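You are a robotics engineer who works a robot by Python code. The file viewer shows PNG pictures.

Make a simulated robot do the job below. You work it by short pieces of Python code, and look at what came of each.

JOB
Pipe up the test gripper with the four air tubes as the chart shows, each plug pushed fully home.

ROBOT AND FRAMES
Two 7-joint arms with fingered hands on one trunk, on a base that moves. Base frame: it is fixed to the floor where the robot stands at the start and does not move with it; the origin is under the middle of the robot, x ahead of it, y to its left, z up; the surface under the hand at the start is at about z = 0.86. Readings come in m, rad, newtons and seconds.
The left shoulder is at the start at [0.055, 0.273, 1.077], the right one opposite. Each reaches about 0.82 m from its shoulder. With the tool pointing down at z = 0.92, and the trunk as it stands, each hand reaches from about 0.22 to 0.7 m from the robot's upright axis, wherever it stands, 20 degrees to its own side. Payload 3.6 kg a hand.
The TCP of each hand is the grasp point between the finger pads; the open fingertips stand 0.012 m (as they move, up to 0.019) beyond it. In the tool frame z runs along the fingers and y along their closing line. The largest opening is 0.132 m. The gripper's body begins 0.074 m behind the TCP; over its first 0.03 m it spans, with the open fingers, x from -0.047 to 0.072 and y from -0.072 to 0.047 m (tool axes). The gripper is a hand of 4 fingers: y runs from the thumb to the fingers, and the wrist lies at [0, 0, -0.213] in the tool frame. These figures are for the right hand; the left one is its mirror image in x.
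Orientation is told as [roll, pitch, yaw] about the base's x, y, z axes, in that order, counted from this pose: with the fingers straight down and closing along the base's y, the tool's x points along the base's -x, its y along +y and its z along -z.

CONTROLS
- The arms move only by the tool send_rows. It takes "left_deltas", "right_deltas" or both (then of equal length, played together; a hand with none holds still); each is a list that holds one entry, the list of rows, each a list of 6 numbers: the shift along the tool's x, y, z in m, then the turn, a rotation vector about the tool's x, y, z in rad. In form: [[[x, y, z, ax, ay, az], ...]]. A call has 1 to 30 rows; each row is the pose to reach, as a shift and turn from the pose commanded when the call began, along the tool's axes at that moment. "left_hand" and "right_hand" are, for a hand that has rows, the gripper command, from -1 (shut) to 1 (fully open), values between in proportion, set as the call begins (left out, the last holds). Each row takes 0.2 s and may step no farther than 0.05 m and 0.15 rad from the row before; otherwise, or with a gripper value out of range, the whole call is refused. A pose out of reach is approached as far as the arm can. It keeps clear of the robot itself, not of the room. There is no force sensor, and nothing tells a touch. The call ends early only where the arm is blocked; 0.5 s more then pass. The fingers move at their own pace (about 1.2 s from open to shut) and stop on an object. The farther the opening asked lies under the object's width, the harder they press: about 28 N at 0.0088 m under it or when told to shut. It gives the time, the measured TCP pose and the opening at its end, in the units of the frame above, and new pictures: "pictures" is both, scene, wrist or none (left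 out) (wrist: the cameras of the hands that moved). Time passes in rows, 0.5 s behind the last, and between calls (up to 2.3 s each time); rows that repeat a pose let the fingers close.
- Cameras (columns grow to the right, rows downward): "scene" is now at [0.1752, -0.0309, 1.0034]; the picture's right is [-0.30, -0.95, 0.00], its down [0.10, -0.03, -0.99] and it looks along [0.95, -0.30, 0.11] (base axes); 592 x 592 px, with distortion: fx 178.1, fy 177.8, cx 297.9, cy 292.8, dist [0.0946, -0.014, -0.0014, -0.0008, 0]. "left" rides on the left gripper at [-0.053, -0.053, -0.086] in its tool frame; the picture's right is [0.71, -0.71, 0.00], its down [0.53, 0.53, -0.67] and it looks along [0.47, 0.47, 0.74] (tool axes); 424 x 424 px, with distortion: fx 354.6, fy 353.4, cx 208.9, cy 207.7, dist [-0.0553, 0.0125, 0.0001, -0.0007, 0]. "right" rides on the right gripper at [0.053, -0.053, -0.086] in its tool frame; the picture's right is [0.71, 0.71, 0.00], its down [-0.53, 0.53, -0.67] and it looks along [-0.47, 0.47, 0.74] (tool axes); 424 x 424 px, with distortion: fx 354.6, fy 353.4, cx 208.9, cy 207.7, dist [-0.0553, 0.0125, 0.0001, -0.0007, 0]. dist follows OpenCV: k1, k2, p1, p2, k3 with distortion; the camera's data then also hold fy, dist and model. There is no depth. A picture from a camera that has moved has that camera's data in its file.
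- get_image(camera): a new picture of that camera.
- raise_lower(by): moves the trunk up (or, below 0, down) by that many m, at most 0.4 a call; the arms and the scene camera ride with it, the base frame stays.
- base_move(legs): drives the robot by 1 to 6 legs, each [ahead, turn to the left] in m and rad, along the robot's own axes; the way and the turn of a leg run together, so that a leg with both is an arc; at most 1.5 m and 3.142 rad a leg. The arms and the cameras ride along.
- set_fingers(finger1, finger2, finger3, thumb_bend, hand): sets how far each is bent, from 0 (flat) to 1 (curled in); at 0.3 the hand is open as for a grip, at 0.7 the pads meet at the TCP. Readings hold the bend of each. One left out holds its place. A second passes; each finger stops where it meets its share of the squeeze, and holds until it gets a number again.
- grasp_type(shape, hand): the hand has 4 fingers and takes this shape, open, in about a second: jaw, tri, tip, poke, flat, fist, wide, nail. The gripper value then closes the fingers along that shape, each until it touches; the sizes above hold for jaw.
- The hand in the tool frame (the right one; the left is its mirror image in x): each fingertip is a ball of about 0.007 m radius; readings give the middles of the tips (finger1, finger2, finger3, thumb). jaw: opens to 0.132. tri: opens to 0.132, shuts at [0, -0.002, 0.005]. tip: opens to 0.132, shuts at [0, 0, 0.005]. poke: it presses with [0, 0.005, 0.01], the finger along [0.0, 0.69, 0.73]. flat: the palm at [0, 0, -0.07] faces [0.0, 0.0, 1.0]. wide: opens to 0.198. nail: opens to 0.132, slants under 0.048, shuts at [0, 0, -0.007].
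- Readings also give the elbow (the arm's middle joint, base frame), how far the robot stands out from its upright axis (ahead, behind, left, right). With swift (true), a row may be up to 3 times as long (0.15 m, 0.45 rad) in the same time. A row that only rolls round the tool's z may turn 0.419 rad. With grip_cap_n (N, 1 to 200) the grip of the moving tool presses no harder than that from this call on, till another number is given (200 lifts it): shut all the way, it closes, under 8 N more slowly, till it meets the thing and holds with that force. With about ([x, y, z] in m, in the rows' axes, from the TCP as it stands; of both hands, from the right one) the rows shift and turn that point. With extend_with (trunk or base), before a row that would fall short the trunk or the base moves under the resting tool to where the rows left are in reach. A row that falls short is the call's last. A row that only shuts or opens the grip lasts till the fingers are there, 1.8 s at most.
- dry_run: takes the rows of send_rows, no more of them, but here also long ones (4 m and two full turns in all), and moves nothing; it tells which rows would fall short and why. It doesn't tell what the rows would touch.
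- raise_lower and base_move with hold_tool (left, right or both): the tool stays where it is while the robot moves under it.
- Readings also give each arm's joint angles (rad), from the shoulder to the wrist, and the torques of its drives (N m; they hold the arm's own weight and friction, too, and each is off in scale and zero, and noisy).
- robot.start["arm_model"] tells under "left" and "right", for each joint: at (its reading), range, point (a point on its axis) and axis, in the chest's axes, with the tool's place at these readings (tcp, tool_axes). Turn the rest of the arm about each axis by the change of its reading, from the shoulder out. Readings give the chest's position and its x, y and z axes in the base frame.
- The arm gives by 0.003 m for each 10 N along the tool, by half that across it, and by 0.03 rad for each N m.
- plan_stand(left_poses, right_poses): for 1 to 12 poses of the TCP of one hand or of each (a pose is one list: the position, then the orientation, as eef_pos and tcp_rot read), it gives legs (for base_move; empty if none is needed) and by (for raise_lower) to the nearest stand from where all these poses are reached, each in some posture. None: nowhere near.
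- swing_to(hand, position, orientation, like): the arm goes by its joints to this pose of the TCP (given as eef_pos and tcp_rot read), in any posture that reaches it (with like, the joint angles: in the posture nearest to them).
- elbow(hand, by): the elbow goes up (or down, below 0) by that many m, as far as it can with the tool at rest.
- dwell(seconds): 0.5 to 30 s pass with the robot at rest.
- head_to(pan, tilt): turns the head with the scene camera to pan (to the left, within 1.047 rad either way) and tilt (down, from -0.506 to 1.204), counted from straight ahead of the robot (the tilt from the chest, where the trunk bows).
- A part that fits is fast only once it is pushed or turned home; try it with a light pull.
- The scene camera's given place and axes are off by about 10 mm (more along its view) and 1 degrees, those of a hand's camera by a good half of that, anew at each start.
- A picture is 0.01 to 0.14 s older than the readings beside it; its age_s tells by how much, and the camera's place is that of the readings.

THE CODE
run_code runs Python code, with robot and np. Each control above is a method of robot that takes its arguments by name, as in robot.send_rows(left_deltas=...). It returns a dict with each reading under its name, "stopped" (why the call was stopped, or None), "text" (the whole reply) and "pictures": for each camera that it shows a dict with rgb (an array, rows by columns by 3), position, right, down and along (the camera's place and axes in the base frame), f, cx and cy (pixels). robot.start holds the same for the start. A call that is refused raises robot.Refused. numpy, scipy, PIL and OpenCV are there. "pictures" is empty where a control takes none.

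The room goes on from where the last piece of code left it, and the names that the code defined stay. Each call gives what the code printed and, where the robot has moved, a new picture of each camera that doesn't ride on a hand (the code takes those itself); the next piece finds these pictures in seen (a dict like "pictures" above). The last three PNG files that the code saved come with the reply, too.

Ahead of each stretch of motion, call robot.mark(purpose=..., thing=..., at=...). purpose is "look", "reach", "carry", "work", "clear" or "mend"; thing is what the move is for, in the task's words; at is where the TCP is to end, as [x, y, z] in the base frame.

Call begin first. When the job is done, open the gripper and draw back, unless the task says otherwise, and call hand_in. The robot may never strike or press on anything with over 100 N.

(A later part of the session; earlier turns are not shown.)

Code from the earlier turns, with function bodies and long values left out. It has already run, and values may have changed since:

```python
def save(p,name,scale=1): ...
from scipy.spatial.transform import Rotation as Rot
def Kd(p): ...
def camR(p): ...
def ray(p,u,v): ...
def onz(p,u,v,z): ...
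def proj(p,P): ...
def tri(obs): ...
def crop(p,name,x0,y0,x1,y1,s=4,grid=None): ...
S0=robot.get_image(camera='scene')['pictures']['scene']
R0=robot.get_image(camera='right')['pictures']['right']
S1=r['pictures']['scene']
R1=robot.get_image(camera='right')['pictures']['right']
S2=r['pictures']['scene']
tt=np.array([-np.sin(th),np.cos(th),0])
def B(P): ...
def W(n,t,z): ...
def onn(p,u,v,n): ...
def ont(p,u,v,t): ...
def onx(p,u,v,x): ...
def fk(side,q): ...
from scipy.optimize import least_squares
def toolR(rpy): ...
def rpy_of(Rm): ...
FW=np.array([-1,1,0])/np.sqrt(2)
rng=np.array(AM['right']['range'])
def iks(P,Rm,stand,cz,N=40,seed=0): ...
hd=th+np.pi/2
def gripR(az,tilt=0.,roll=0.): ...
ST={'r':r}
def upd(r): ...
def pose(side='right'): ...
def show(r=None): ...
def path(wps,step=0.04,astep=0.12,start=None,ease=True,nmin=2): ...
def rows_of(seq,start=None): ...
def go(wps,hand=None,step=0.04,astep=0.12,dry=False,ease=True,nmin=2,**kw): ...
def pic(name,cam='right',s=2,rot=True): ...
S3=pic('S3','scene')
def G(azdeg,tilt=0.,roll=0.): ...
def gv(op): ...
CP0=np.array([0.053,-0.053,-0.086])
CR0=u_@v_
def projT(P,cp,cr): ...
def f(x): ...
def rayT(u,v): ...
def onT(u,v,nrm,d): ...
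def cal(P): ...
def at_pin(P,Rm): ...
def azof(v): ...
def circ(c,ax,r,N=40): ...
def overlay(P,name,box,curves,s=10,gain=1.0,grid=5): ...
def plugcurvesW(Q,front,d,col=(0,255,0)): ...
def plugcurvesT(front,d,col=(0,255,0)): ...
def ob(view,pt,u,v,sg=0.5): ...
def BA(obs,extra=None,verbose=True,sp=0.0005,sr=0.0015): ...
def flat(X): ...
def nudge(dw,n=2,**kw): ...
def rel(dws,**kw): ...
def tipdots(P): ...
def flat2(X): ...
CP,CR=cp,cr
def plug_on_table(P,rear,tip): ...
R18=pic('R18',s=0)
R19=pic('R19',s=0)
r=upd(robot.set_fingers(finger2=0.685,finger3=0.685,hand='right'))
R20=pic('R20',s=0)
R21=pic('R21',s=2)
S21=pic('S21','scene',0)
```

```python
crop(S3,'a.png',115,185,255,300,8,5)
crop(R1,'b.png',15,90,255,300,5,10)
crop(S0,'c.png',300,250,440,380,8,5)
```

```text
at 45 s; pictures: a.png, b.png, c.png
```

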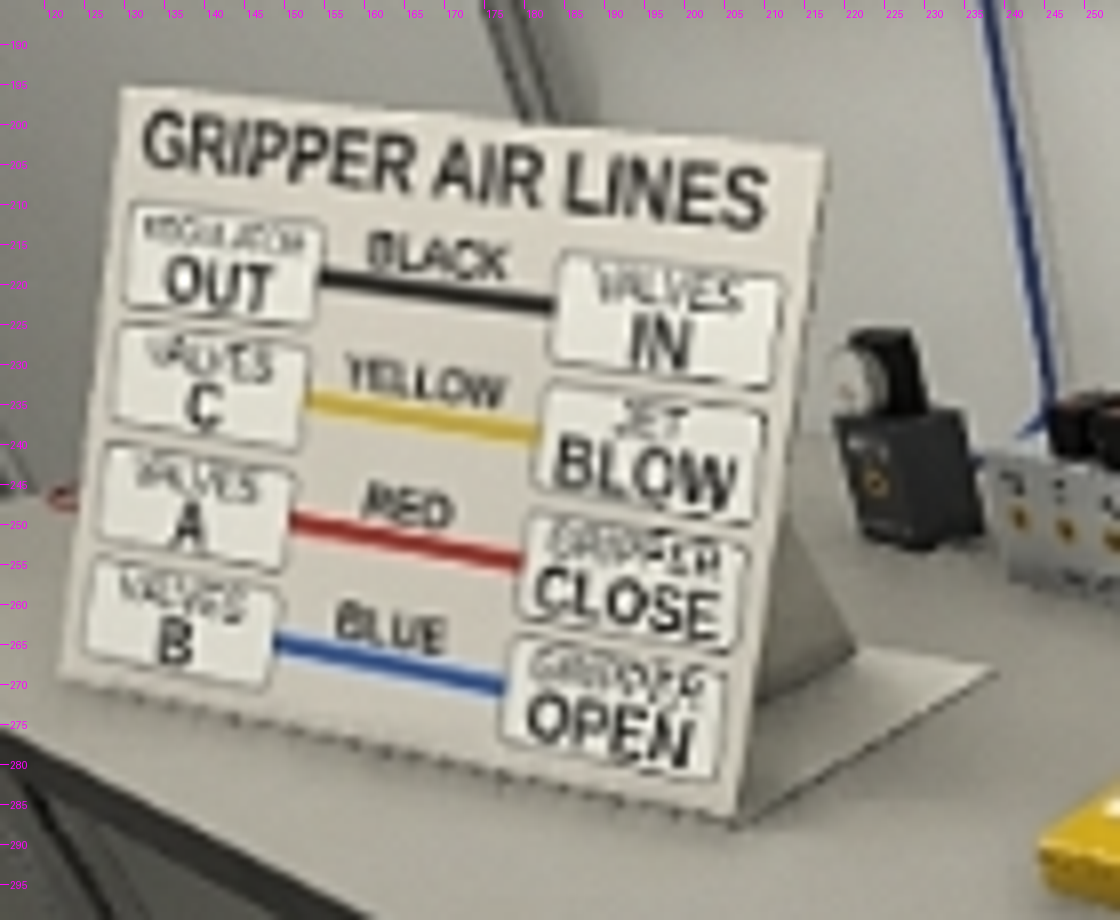

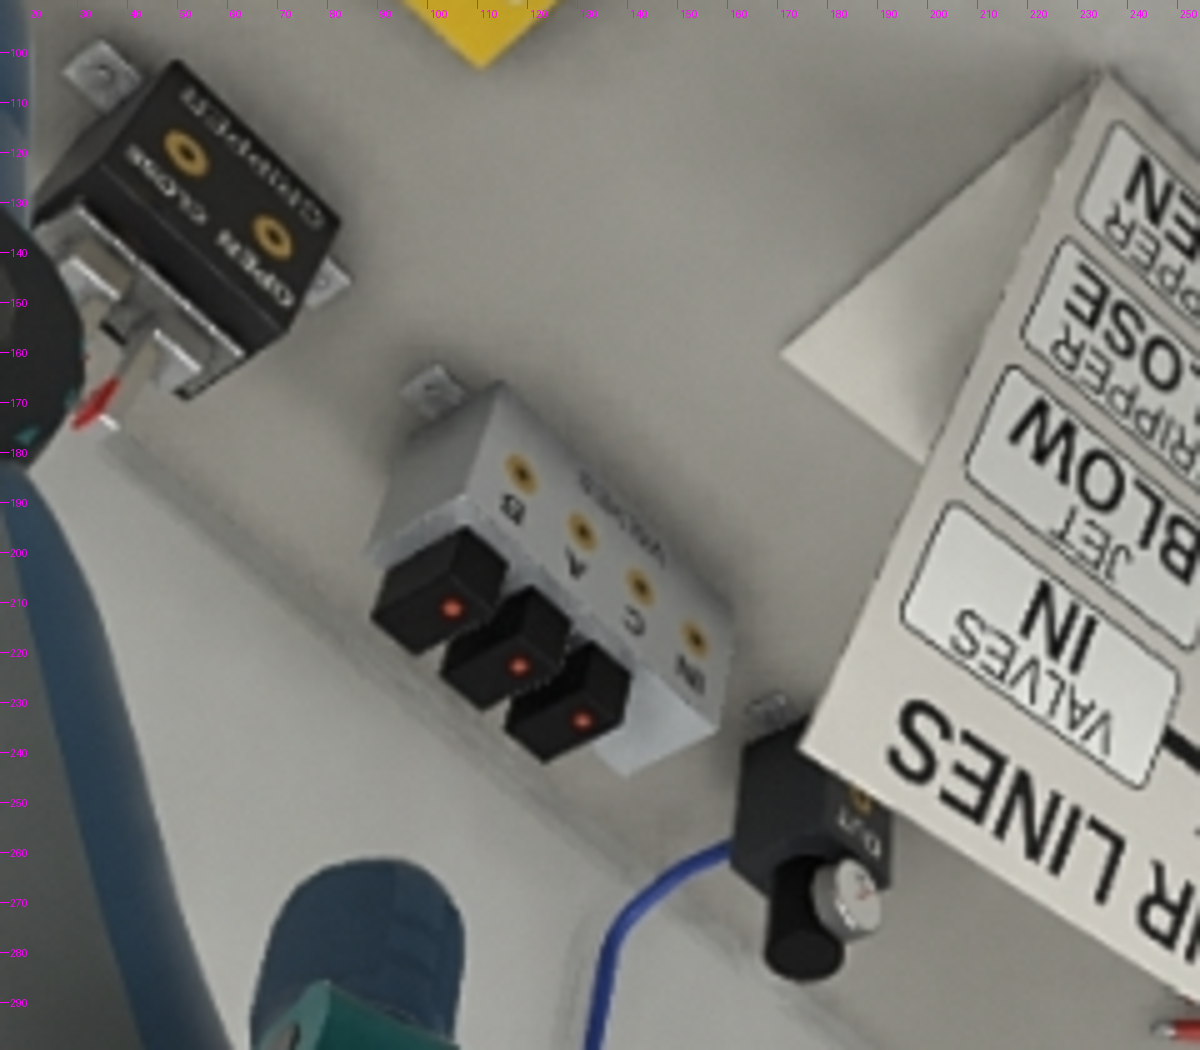

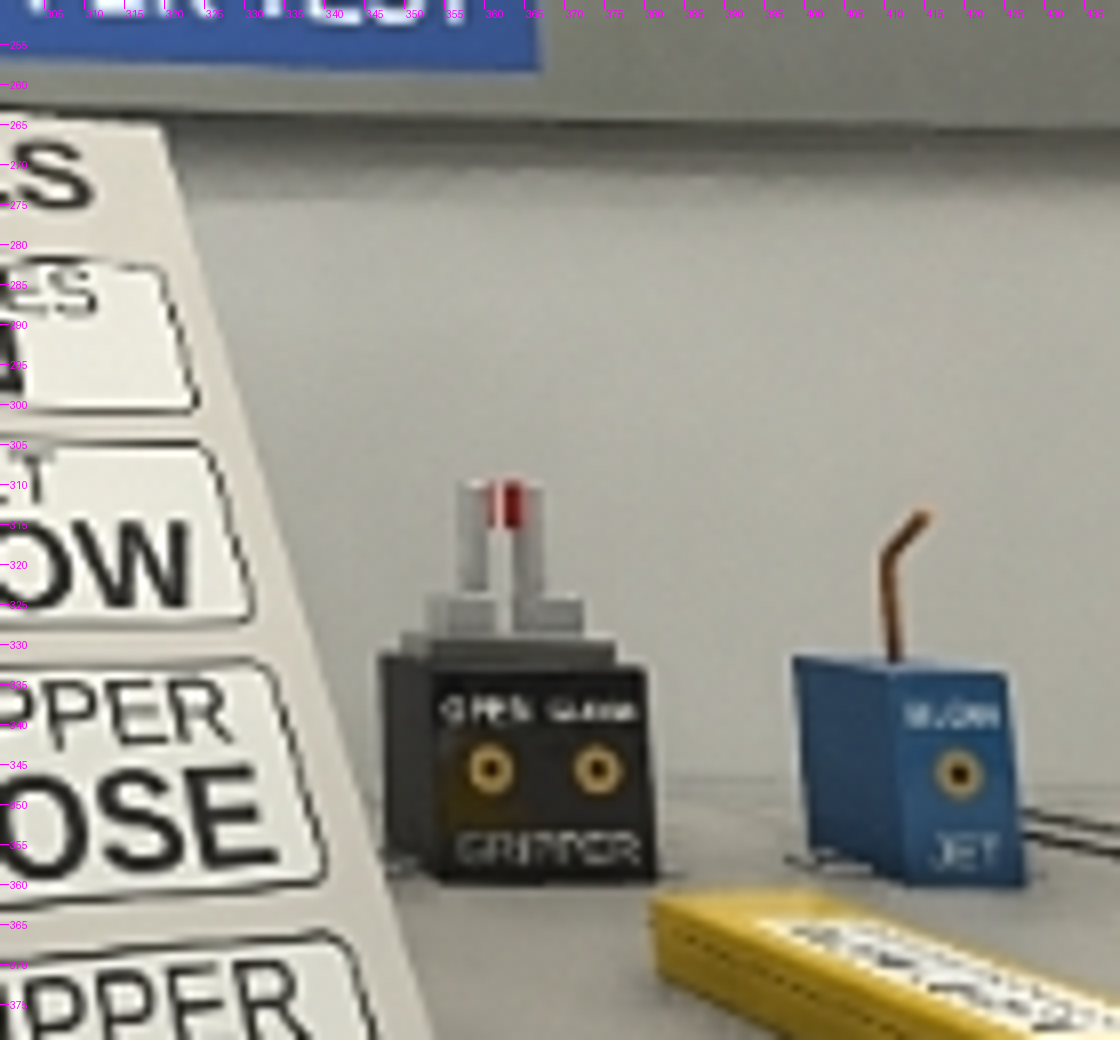

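```python
def calR(P):
    Rc=camR(P)@CR0.T;pa=np.array(P['position'])-Rc@CP0;Q=dict(P);M=Rc@CR
    Q.update(position=pa+Rc@CP,right=M[:,0],down=M[:,1],along=M[:,2]);return Q
def calS(P,x):
    M=camR(P);Q=dict(P);M2=M@Rot.from_rotvec(x[3:]).as_matrix()
    Q.update(position=np.array(P['position'])+M@x[:3],right=M2[:,0],down=M2[:,1],along=M2[:,2]);return Q
SV=dict(S0=S0,S1=S1,S2=S2,S3=S3);HV=dict(R0=calR(R0),R1=calR(R1))
so={'TR':dict(S0=(319.7,265.2),S1=(274.3,190.4),S3=(217.8,202.8),R1=(174.3,239.3)),
'TL':dict(S0=(84.5,242),S2=(376,219.7),S3=(129.5,195)),
'BR':dict(S0=(363.3,414.3),S1=(305.8,324.8),S3=(206.3,286.5),R1=(235,103.5),R0=(245.7,183)),
'FR':dict(S3=(238.3,267.7),R1=(170.5,160.3),R0=(159.3,244.7)),
'GU':dict(S3=(221.5,265.8),R0=(199.3,266)),
'OPEN':dict(S0=(360.8,345.5),S1=(315.6,251.6),S3=(284.3,259.3),R1=(69,136.8)),
'CLOSE':dict(S0=(374.2,345.6),S1=(326.5,250.3),S3=(292.4,261.4),R1=(51.7,120.2)),
'BLOW':dict(S0=(419.3,346.2),S1=(361.4,245.3),S3=(323,268.5)),
'B':dict(S3=(260,253.5),R1=(118.7,184.2)),'A':dict(S3=(253.7,252),R1=(131,195.7)),
'C':dict(S3=(247.7,250.6),R1=(142.5,206.8),R0=(124.3,300.8)),'IN':dict(S3=(241.9,249.2),R1=(153.6,217.3),R0=(139.3,310.3)),
'OUT':dict(S3=(224,244.6),R1=(186.5,249.3))}
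names=list(so)
fixed=[(S3,W(0.7163,-0.6156,0.866),(366.6,295)),(S3,W(0.7382,-0.6482,0.866),(378.6,294.8)),(S3,W(0.6686,-0.7006,0.866),(393.5,310.9)),(S3,W(0.679,-0.7405,0.866),(410.3,314))]
p0=np.array(robot.start['left_eef_pos']);Rl=toolR(robot.start['left_tcp_rot'])
for t_,uv in [((0,0.073,0.005),(184,191.5)),((0,-0.073,0.005),(302.3,215.3)),((-0.073,0,0.005),(248.5,229.8)),((0.073,0,0.005),(252.8,160.5))]: fixed.append((S0,p0+Rl@np.array(t_),uv))
def f(x):
    X=x[6:].reshape(-1,3);V={k:calS(v,x[:6]) for k,v in SV.items()};V.update(HV);res=[x[:3]/0.01,x[3:6]/0.017]
    for i,n_ in enumerate(names):
        for k,uv in so[n_].items(): res.append((proj(V[k],X[i])[0]-uv)/(0.7 if k[0]=='S' else 1.3))
    for P_,Xf,uv in fixed: res.append((proj(calS(P_,x[:6]),Xf)[0]-uv)/1.0)
    return np.concatenate(res)
V=dict(SV);V.update(HV)
s=least_squares(f,np.r_[np.zeros(6),np.array([tri([(V[k],*uv) for k,uv in so[n_].items()])[0] for n_ in names]).ravel()],x_scale=0.001)
XS=s.x[:6];print(XS,2*s.cost,len(s.fun)-len(s.x))
PT=dict(zip(names,s.x[6:].reshape(-1,3)))
for k,v in PT.items(): print(k,B(v),v)
Q=calS(S0,XS);print('gripper top edge',B(onn(Q,367,333,B(PT['OPEN'])[0])),'bottom',B(onn(Q,367,359.7,B(PT['OPEN'])[0])),'jaws top',B(onn(Q,362,309.7,B(PT['OPEN'])[0]+.035)))
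Q=HV['R1'];n0=B(PT['B'])[0]
print('valve top edge',B(onn(Q,107.5,188.5,n0)),'solenoid foot',B(onz(Q,107.5,194.5,0.935)),'sol top',B(onn(Q,102,206,n0+0.012)),'gauge',B(onn(Q,186,268.5,n0+0.005)))
```

```text
[-0.013  -0.0026  0.0001  0.002  -0.0024 -0.0064] 17.993737064371977 57
TR [ 0.6035 -0.0681  1.1211] [ 0.5737 -0.1993  1.1211]
TL [0.5144 0.3424 1.1203] [0.5772 0.2207 1.1203]
BR [ 0.4571 -0.0985  0.86  ] [ 0.4242 -0.1967  0.86  ]
FR [ 0.6392 -0.0618  0.8621] [ 0.6099 -0.201   0.8621]
GU [0.6169 0.0245 0.8582] [ 0.6072 -0.1119  0.8582]
OPEN [ 0.7575 -0.2321  0.901 ] [ 0.6878 -0.3932  0.901 ]
CLOSE [ 0.7579 -0.2759  0.9008] [ 0.6785 -0.436   0.9008]
BLOW [ 0.7616 -0.4238  0.9012] [ 0.6496 -0.5811  0.9012]
B [ 0.7514 -0.0935  0.9028] [ 0.7124 -0.2566  0.9028]
A [ 0.7501 -0.0543  0.903 ] [ 0.7197 -0.2181  0.903 ]
C [ 0.75   -0.0134  0.9032] [ 0.7287 -0.1782  0.9032]
IN [0.7494 0.0264 0.9023] [ 0.7368 -0.1393  0.9023]
OUT [0.7499 0.1606 0.9016] [ 0.7669 -0.0084  0.9016]
gripper top edge [ 0.7575 -0.2535  0.9409] bottom [ 0.7575 -0.249   0.8581] jaws top [ 0.7925 -0.256   1.0168]
valve top edge [ 0.7514 -0.1162  0.9414] solenoid foot [ 0.7673 -0.1012  0.935 ] sol top [ 0.7634 -0.1079  0.98  ] gauge [0.7564 0.1718 0.9534]
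at 45 s; pictures: none, as the robot has not moved
```

```python
Q=calS(S3,XS)
pp=np.array([onz(Q,*uv,0.863) for uv in [(366.5,295),(360,289),(355,283),(351.5,273),(353,270.3),(357,269.7),(362,271.5),(366,276),(368,281),(372,286.5),(376,291),(378.6,294.8)]])
print('black length',np.linalg.norm(np.diff(pp,axis=0),axis=1).sum())
print('ybox',[B(onz(HV['R1'],u/2,v/2,0.88)).round(3) for u,v in [(177,162),(222,207),(342,95),(300,45)]])
PIN=FW*0.0103+np.array([0,0,0.009])
wp=[at_pin(W(0.63,-0.62,0.97),G(250,10)),at_pin(W(0.585,-0.55,1.0),G(310,8)),at_pin(W(0.62,-0.46,1.0),G(360,8))]
go(wp,dry=True)
go(wp,step=0.03,astep=0.13)
print(ST['r']['right_fingertips'])
R22=pic('R22',s=2);S22=pic('S22','scene',0)
crop(S22,'c.png',240,170,440,350,5,10)
```

```text
black length 0.4497702918594919
ybox [array([ 0.653, -0.291,  0.88 ]), array([ 0.648, -0.236,  0.88 ]), array([ 0.493, -0.257,  0.88 ]), array([ 0.498, -0.308,  0.88 ])]
24 rows; every row is in reach
right fingertips at the last pose, as now bent (base frame): [[0.438, -0.498, 1.01], [0.506, -0.575, 0.999], [0.5, -0.594, 1.0], [0.408, -0.635, 1.009]]
t 49.7 stopped None | tcp B [ 0.6094 -0.4603  1.0077] az -0.4 tilt 8.0 roll -0.0 gap 0.1247
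  q [0.838, 1.607, -1.176, 1.775, -1.665, 1.227, -1.939] elbow [ 0.6469 -0.7212  1.3288] base [ 0.0644 -0.8406] -0.45 chest z 1.2974
[[0.1, 0.0001, -0.0134], [0.0001, 0.0155, 0.0097], [-0.0127, 0.0, 0.0078], [0.0002, -0.0975, -0.0115]]
at 50 s; pictures: scene, R22.png, c.png
```

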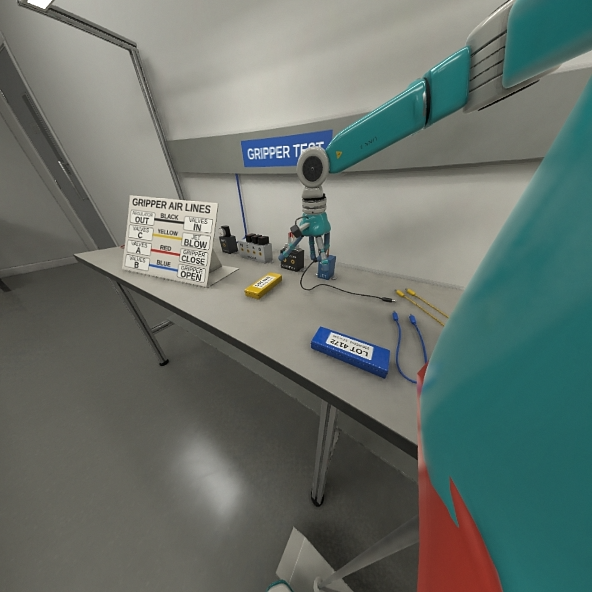

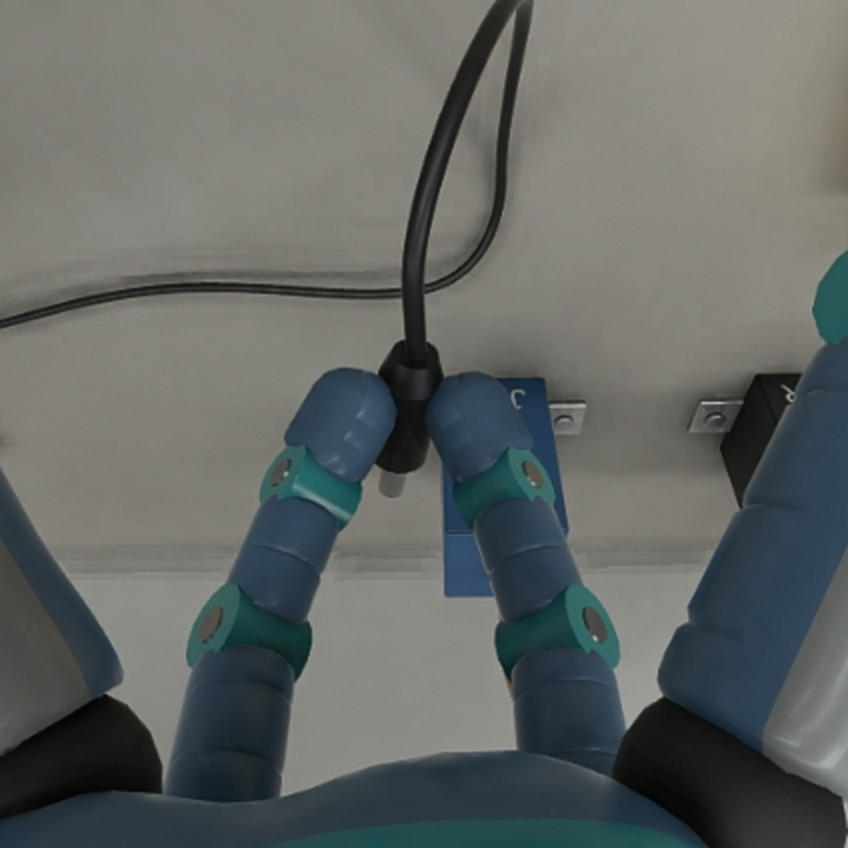

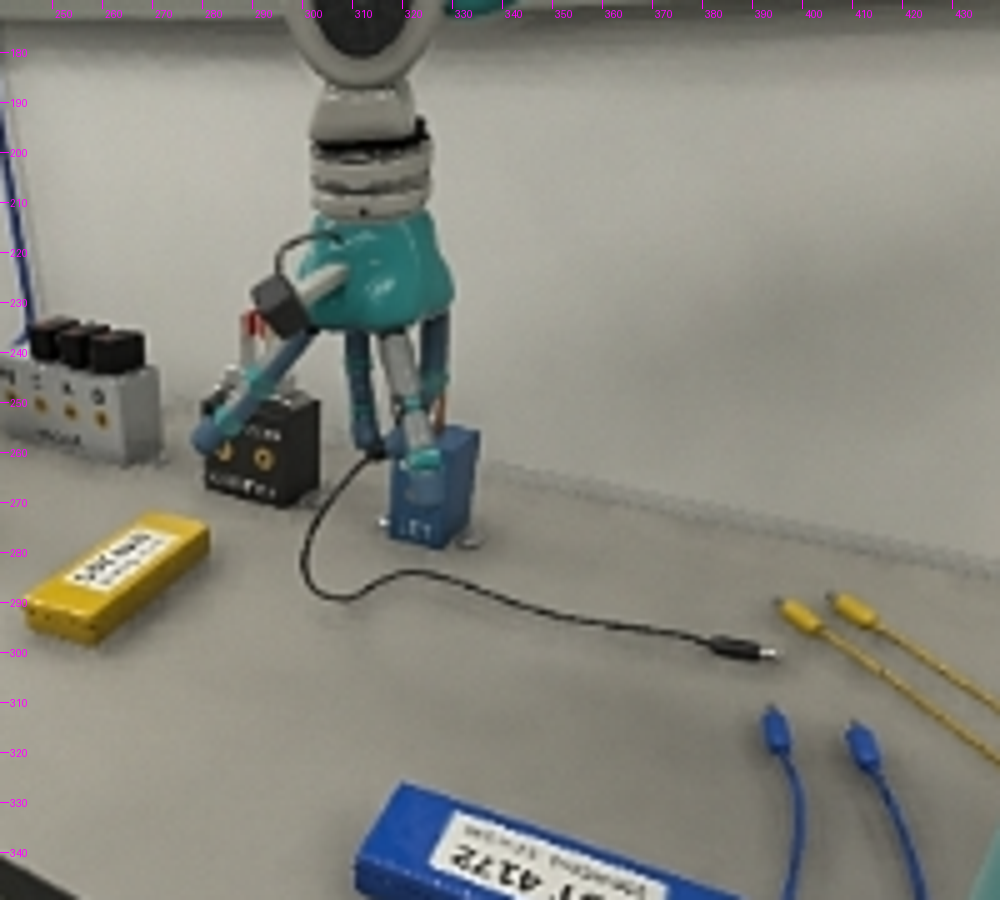

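```python
def segdist_rect(P):
    # distance of point to the chart's panel
    o=PT['BR'];u=PT['TL']-PT['TR'];v=PT['TR']-PT['BR'];lu,lv=np.linalg.norm(u),np.linalg.norm(v);u=u/lu;v=v/lv
    a=np.clip((P-o)@u,0,lu);b=np.clip((P-o)@v,0,lv);return np.linalg.norm(P-(o+a*u+b*v))
def clear_hand(p,Rm):
    out={}
    for nm,c,r_ in [('wrist',(0,0,-0.213),0.055),('neck',(0,0,-0.16),0.04),('palm',(0,0,-0.10),0.05),('cam',(0.06,-0.06,-0.098),0.022),('f1',(0.1,0,-0.012),0.008),('th',(0,-0.1,-0.012),0.008)]:
        out[nm]=round(float(segdist_rect(p+Rm@np.array(c))-r_),3)
    return out
def clear_arm(r=None,shift=np.zeros(3)):
    r=r or ST['r'];C=np.array(r['chest axes']).T;pts=fk('right',r['right_joint angles'])[2]@C.T+np.array(r['chest position'])+shift
    e=np.array(r['right_elbow'])+shift
    fa=min(segdist_rect(e+(pts[5]-e)*s)-0.042 for s in np.linspace(0,1,12));ua=min(segdist_rect(pts[1]+(e-pts[1])*s)-0.07 for s in np.linspace(0,1,12))
    return round(fa,3),round(ua,3)
go([at_pin(W(0.705,-0.42,0.925),G(28,3))],step=0.03)
p,Rm=pose()
for s_ in np.arange(0.2,0.62,0.05): print(round(s_,2),clear_hand(p+s_*tt,Rm),clear_arm(shift=s_*tt))
R23=pic('R23',s=2)
```

```text
t 51.5 stopped None | tcp B [ 0.6947 -0.4245  0.9325] az 28.1 tilt 3.2 roll 0.2 gap 0.1247
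  q [0.742, 1.4, -1.173, 1.199, -1.494, 1.077, -2.908] elbow [ 0.6366 -0.6904  1.2711] base [ 0.0644 -0.8406] -0.45 chest z 1.2974
0.2 {'wrist': 0.128, 'neck': 0.144, 'palm': 0.145, 'cam': 0.177, 'f1': 0.131, 'th': 0.269} (np.float64(0.144), np.float64(0.379))
0.25 {'wrist': 0.086, 'neck': 0.102, 'palm': 0.109, 'cam': 0.13, 'f1': 0.096, 'th': 0.228} (np.float64(0.101), np.float64(0.333))
0.3 {'wrist': 0.05, 'neck': 0.068, 'palm': 0.081, 'cam': 0.085, 'f1': 0.077, 'th': 0.191} (np.float64(0.066), np.float64(0.287))
0.35 {'wrist': 0.031, 'neck': 0.049, 'palm': 0.069, 'cam': 0.048, 'f1': 0.081, 'th': 0.16} (np.float64(0.045), np.float64(0.243))
0.4 {'wrist': 0.036, 'neck': 0.055, 'palm': 0.075, 'cam': 0.036, 'f1': 0.091, 'th': 0.139} (np.float64(0.045), np.float64(0.2))
0.45 {'wrist': 0.046, 'neck': 0.065, 'palm': 0.084, 'cam': 0.045, 'f1': 0.1, 'th': 0.135} (np.float64(0.051), np.float64(0.161))
0.5 {'wrist': 0.056, 'neck': 0.075, 'palm': 0.093, 'cam': 0.054, 'f1': 0.109, 'th': 0.143} (np.float64(0.059), np.float64(0.126))
0.55 {'wrist': 0.067, 'neck': 0.085, 'palm': 0.102, 'cam': 0.063, 'f1': 0.118, 'th': 0.152} (np.float64(0.067), np.float64(0.1))
0.6 {'wrist': 0.077, 'neck': 0.096, 'palm': 0.112, 'cam': 0.072, 'f1': 0.127, 'th': 0.161} (np.float64(0.075), np.float64(0.085))
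at 51 s; pictures: scene, R23.png
```

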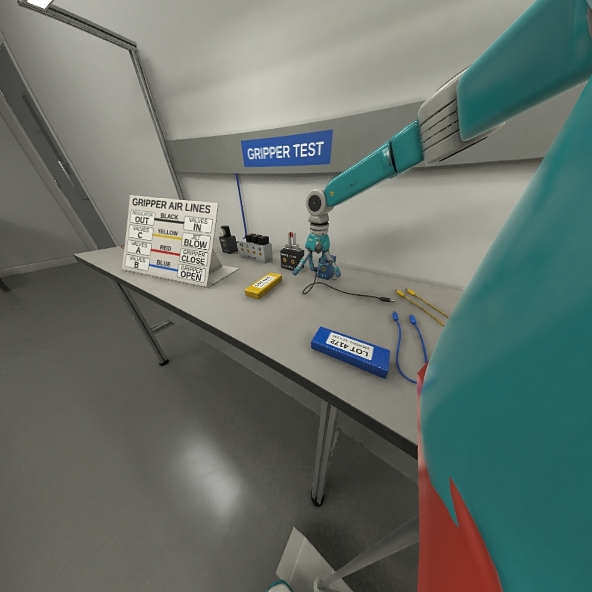

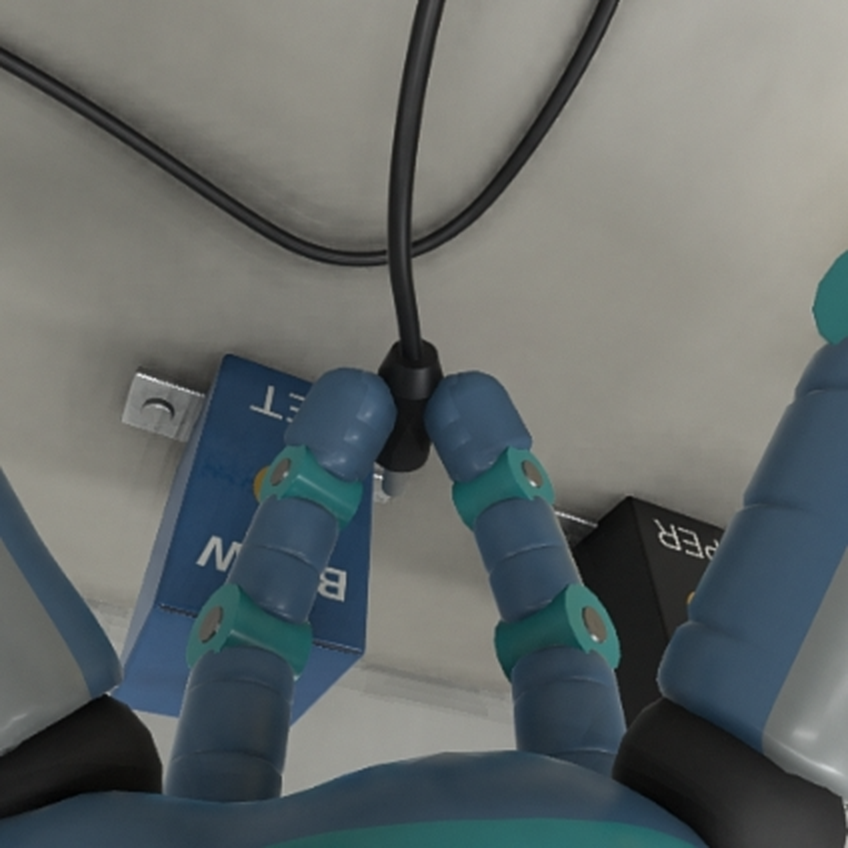

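```python
r=upd(robot.base_move(legs=[[0.30,0.014]]));show()
p,Rm=pose();print(clear_hand(p,Rm),clear_arm())
R24=pic('R24',s=2);S24=pic('S24','scene',0)
crop(S24,'c.png',200,150,440,370,4,10)
```

```text
t 54.1 stopped None | tcp B [ 0.6926 -0.1224  0.9352] az 28.5 tilt 3.1 roll 0.2 gap 0.1247
  q [0.744, 1.401, -1.173, 1.203, -1.496, 1.08, -2.902] elbow [ 0.6354 -0.3835  1.2697] base [ 0.0669 -0.5399] -0.16 chest z 1.2958
{'wrist': 0.048, 'neck': 0.064, 'palm': 0.078, 'cam': 0.083, 'f1': 0.073, 'th': 0.188} (np.float64(0.061), np.float64(0.28))
at 54 s; pictures: scene, R24.png, c.png
```

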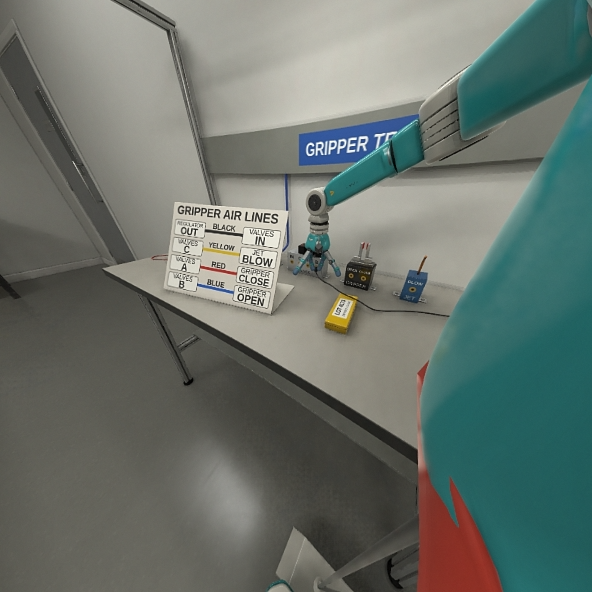

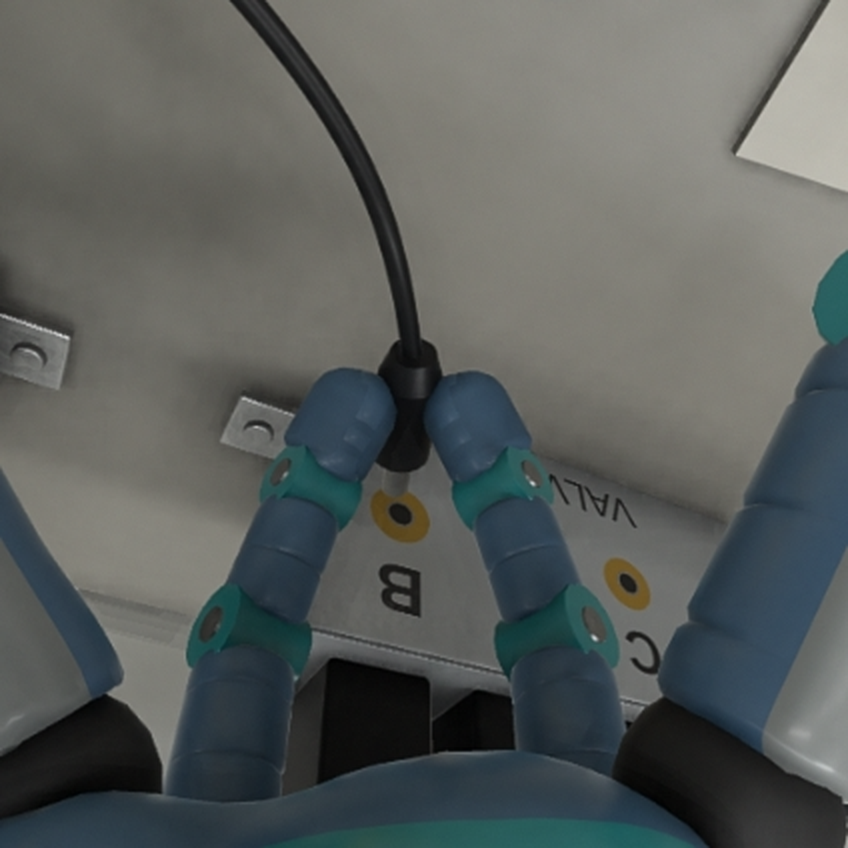

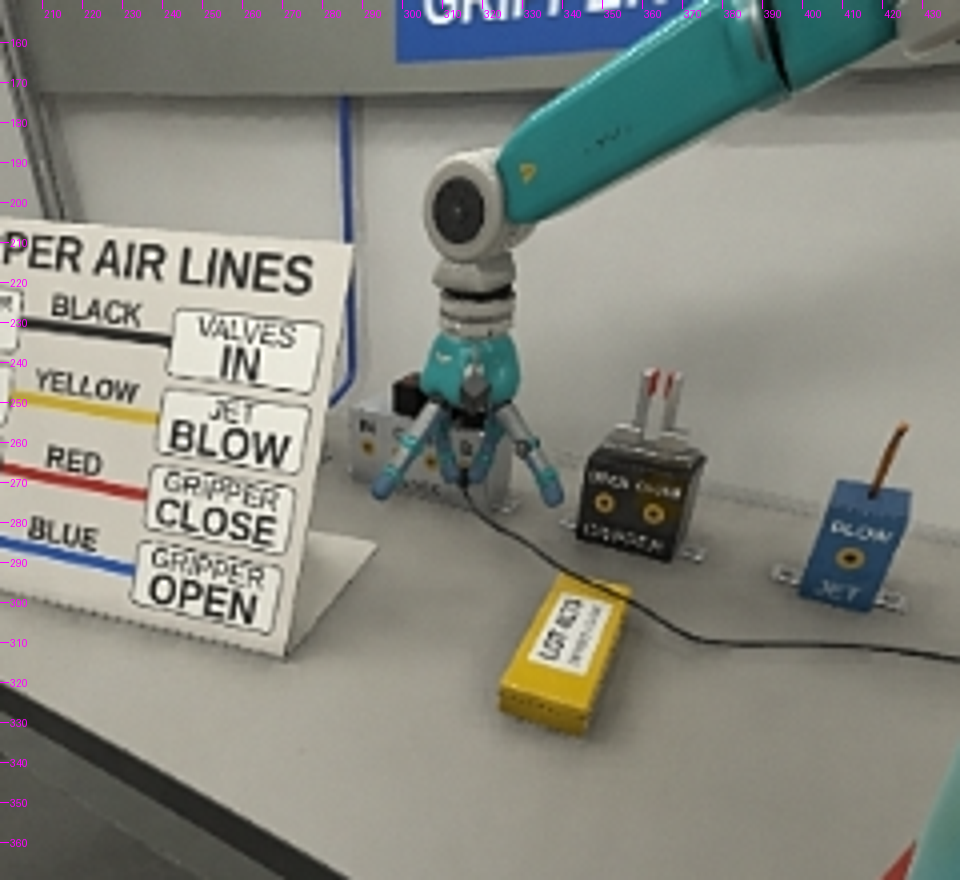

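```python
A24=cal(R24)
print(proj(A24,[PT['B'],PT['C'],PT['FR']]))
print(B(onz(A24,200,257.2,0.902)),B(onz(A24,313.5,291.8,0.902)),B(onz(A24,367.5,76.5,0.862)))
r=upd(robot.base_move(legs=[[0.265,0.008]]));show()
p,Rm=pose();print(clear_hand(p,Rm),clear_arm())
R25=pic('R25',s=2);S25=pic('S25','scene',0)
crop(S25,'c.png',240,150,480,370,4,10)
```

```text
[[199.1922 246.4055]
 [318.0184 283.9496]
 [377.2238  57.3184]]
[ 0.7605 -0.0883  0.902 ] [ 0.7596 -0.0084  0.902 ] [ 0.648  -0.0589  0.862 ]
t 57.6 stopped stopped in leg 1: the robot was blocked (the scanner: something stands in an arm's way); the commanded pose is now the measured one | tcp B [ 0.6926 -0.1018  0.9327] az 28.5 tilt 3.1 roll 0.2 gap 0.1247
  q [0.744, 1.4, -1.173, 1.199, -1.496, 1.08, -2.904] elbow [ 0.6342 -0.3671  1.2696] base [ 0.0662 -0.5218] -0.05 chest z 1.296
{'wrist': 0.037, 'neck': 0.055, 'palm': 0.072, 'cam': 0.066, 'f1': 0.074, 'th': 0.175} (np.float64(0.051), np.float64(0.265))
at 58 s; pictures: scene, R25.png, c.png
```

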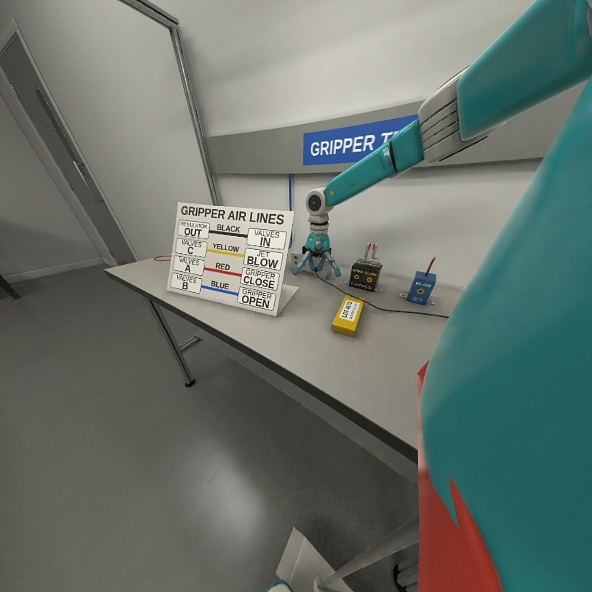

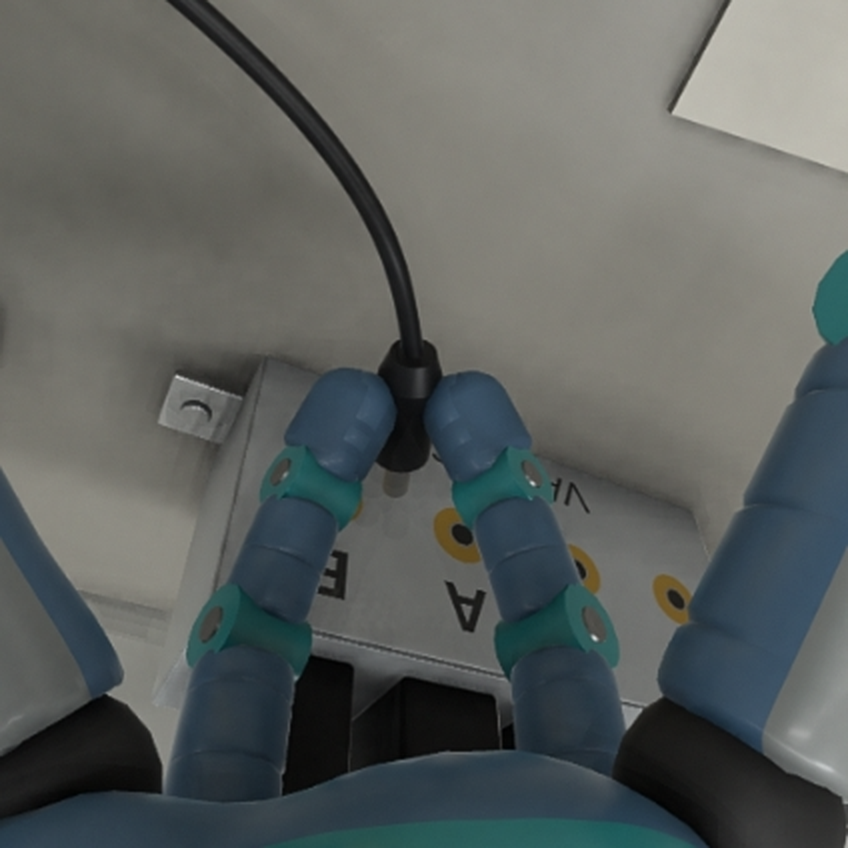

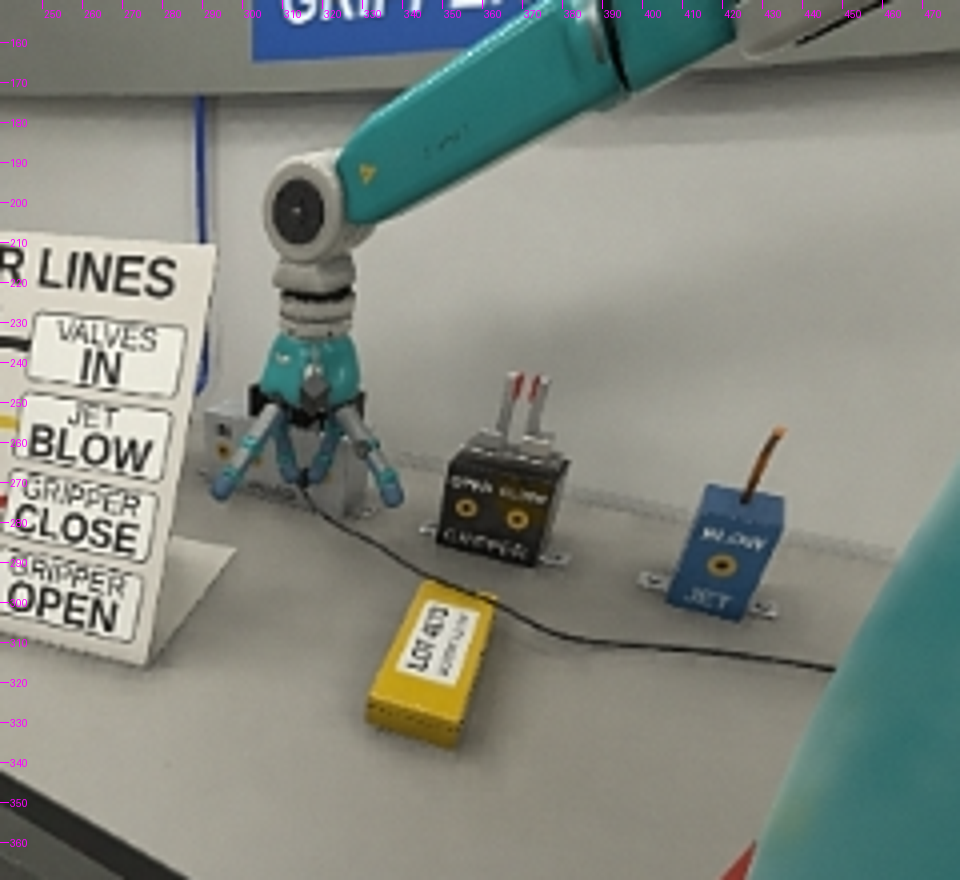

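```python
def ik_near(P,Rm,stand,cz,q0,w=0.01):
    C=Rot.from_euler('z',stand[2]).as_matrix(); cp=np.array([stand[0],stand[1],cz])+C@np.array([0.0027,0,0])
    Pl=C.T@(P-cp);Rl=C.T@Rm
    def f(q):
        p,R_,_,_=fk('right',q); return np.r_[p-Pl,0.3*Rot.from_matrix(R_@Rl.T).as_rotvec(),w*(q-q0)]
    s=least_squares(f,np.clip(q0,rng[:,0]+1e-3,rng[:,1]-1e-3),bounds=(rng[:,0],rng[:,1]))
    pts=fk('right',s.x)[2]@C.T+cp
    return s.x,np.linalg.norm(s.fun[:6]),pts
q=np.array(ST['r']['right_joint angles'])
for tb,tp in [(-0.52,-0.07),(-0.42,-0.07),(-0.32,-0.07),(-0.22,-0.07),(-0.22,0.05),(-0.22,0.165)]:
    st=W(0.066,tb,0);P_,R_=at_pin(W(0.715,tp,0.925),G(5,2))
    q,e,pts=ik_near(P_,R_,(st[0],st[1],hd),1.296,q);print(tb,tp,q.round(2),round(e,4),B(pts[3]).round(2),B(pts[5]).round(3))
A25=cal(R25)
print(B(onz(A25,230.5,267.5,0.902)),B(onz(A25,337.3,299.7,0.902)),B(onz(A25,335,55.5,0.862)))
print(B(tri([(calS(S25,XS),293.5,210.3),(calS(S24,XS),287.7,210),(calS(S3,XS),217.8,202.8)])[0]),B(onn(calS(S25,XS),293.5,210.3,0.61)))
print([B(onz(calS(S25,XS),u,v,0.902)) for u,v in [(295.5,261.8),(356,276.3),(368.8,279.2),(419.8,290.7)]],B(onz(calS(S25,XS),298.3,286.3,0.862)))
```

```text
-0.52 -0.07 [ 0.83  1.26 -1.18  0.93 -1.47  1.17 -2.63] 0.0003 [ 0.61 -0.33  1.25] [ 0.697 -0.072  1.147]
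-0.42 -0.07 [ 0.63  1.58 -1.22  1.41 -1.42  0.97 -2.49] 0.0006 [ 0.65 -0.31  1.3 ] [ 0.697 -0.071  1.146]
-0.32 -0.07 [ 0.47  1.83 -1.32  1.7  -1.38  0.71 -2.48] 0.0004 [ 0.65 -0.26  1.36] [ 0.697 -0.071  1.146]
-0.22 -0.07 [ 0.35  2.   -1.48  1.89 -1.33  0.43 -2.57] 0.0003 [ 0.64 -0.19  1.4 ] [ 0.697 -0.071  1.146]
-0.22 0.05 [ 0.56  1.79 -1.36  1.66 -1.38  0.75 -2.47] 0.0004 [ 0.66 -0.15  1.35] [0.697 0.048 1.146]
-0.22 0.165 [ 0.77  1.49 -1.33  1.28 -1.39  1.   -2.53] 0.0005 [ 0.64 -0.08  1.29] [0.697 0.163 1.147]
[ 0.7587 -0.049   0.902 ] [0.7577 0.0302 0.902 ] [ 0.6478 -0.0592  0.862 ]
[ 0.6084 -0.0616  1.1216] [ 0.61   -0.0601  1.122 ]
[array([0.7547, 0.0304, 0.902 ]), array([ 0.7569, -0.2324,  0.902 ]), array([ 0.7579, -0.2768,  0.902 ]), array([ 0.7601, -0.4248,  0.902 ])] [ 0.6392 -0.0591  0.862 ]
at 58 s; pictures: none, as the robot has not moved
```

```python
for k in ('TR','TL','BR'): PT[k]=PT[k]+W(0.006,0.005,0)
go([at_pin(W(0.712,-0.085,0.922),G(7,2))],step=0.03)
r=upd(robot.base_move(legs=[[0.30,0.0]],hold_tool='right'));show()
p,Rm=pose();print(clear_hand(p,Rm),clear_arm())
R26=pic('R26',s=2)
```

```text
t 59.2 stopped None | tcp B [ 0.7006 -0.0846  0.9294] az 7.1 tilt 1.7 roll -0.1 gap 0.1247
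  q [0.789, 1.312, -1.171, 1.025, -1.471, 1.145, -2.63] elbow [ 0.6241 -0.3434  1.2588] base [ 0.0662 -0.5218] -0.05 chest z 1.296
t 65.9 stopped None | tcp B [ 0.7021 -0.0845  0.9315] az 7.0 tilt 1.7 roll -0.1 gap 0.1247
  q [0.194, 2.023, -1.382, 1.915, -1.299, 0.367, -2.637] elbow [ 0.6426 -0.189   1.4079] base [ 0.0664 -0.2111] -0.05 chest z 1.297
{'wrist': 0.037, 'neck': 0.055, 'palm': 0.073, 'cam': 0.034, 'f1': 0.1, 'th': 0.135} (np.float64(0.05), np.float64(0.217))
at 66 s; pictures: scene, R26.png
```

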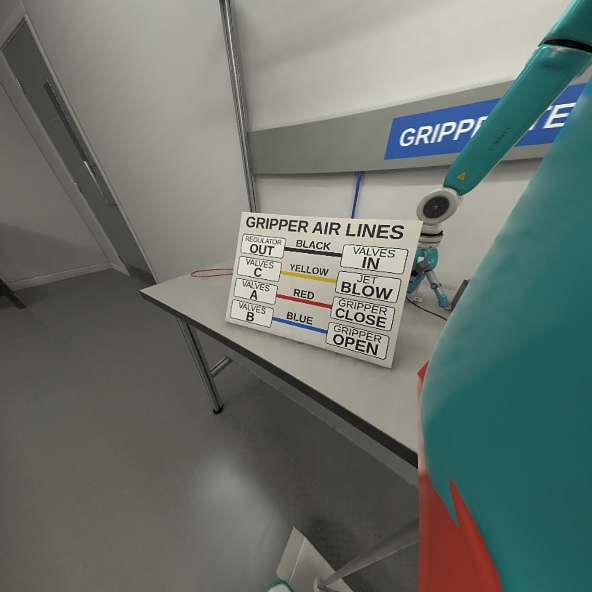

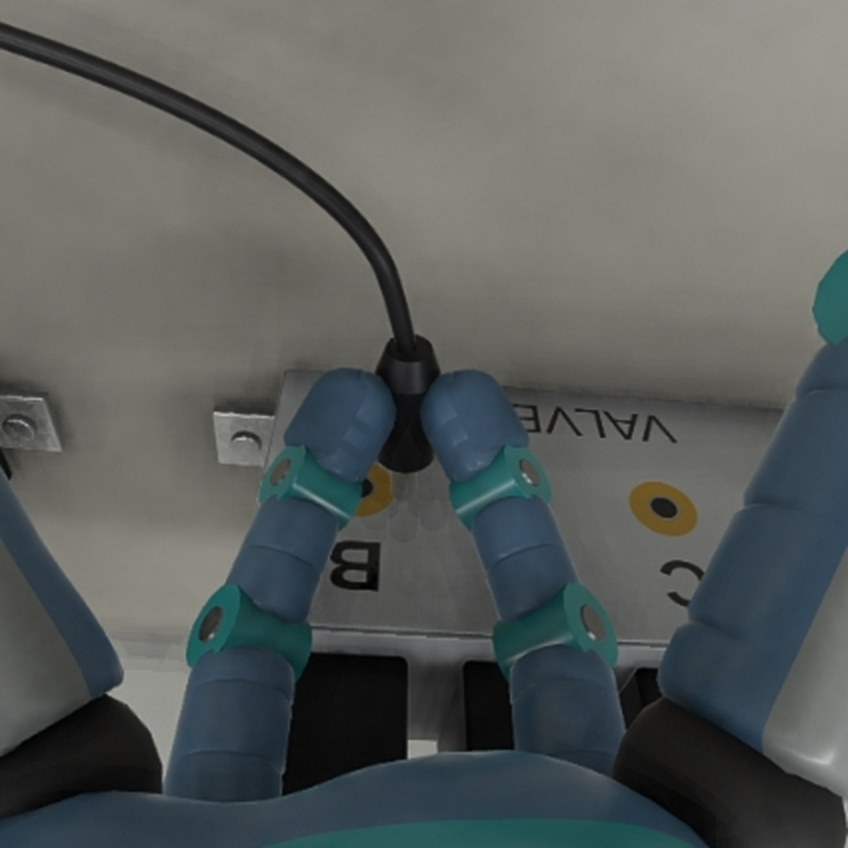

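```python
A26=cal(R26)
print('C',B(onz(A26,331.3,254,0.902)),'bottom edge',B(onz(A26,143.5,185.5,0.8603)),B(onz(A26,385,203.5,0.8603)))
print('R25 bottom',B(onz(A25,131,177.5,0.8603)),B(onz(A25,346,254.5,0.8603)))
print('tri C',B(tri([(A26,331.3,254),(A24,313.5,291.8)])[0]))
print('pin',B(A26['pa']+A26['Ra']@PIN),ST['r']['right_fingertips'])
overlay(R26,'a.png',(140,155,265,285),tipdots(R26),s=8,gain=1.3)
overlay(R25,'b.png',(140,155,265,285),tipdots(R25),s=8,gain=1.3)
```

```text
C [ 0.7599 -0.0095  0.902 ] bottom edge [ 0.76   -0.1124  0.8603] [0.7572 0.0358 0.8603]
R25 bottom [ 0.7585 -0.1137  0.8603] [0.7549 0.0508 0.8603]
tri C [ 0.7573 -0.0111  0.9042]
pin [ 0.7123 -0.0828  0.9226] [[0.1, 0.0001, -0.0134], [-0.0001, 0.0143, 0.0094], [-0.0127, 0.0, 0.0078], [0.0002, -0.0975, -0.0115]]
at 66 s; pictures: a.png, b.png
```

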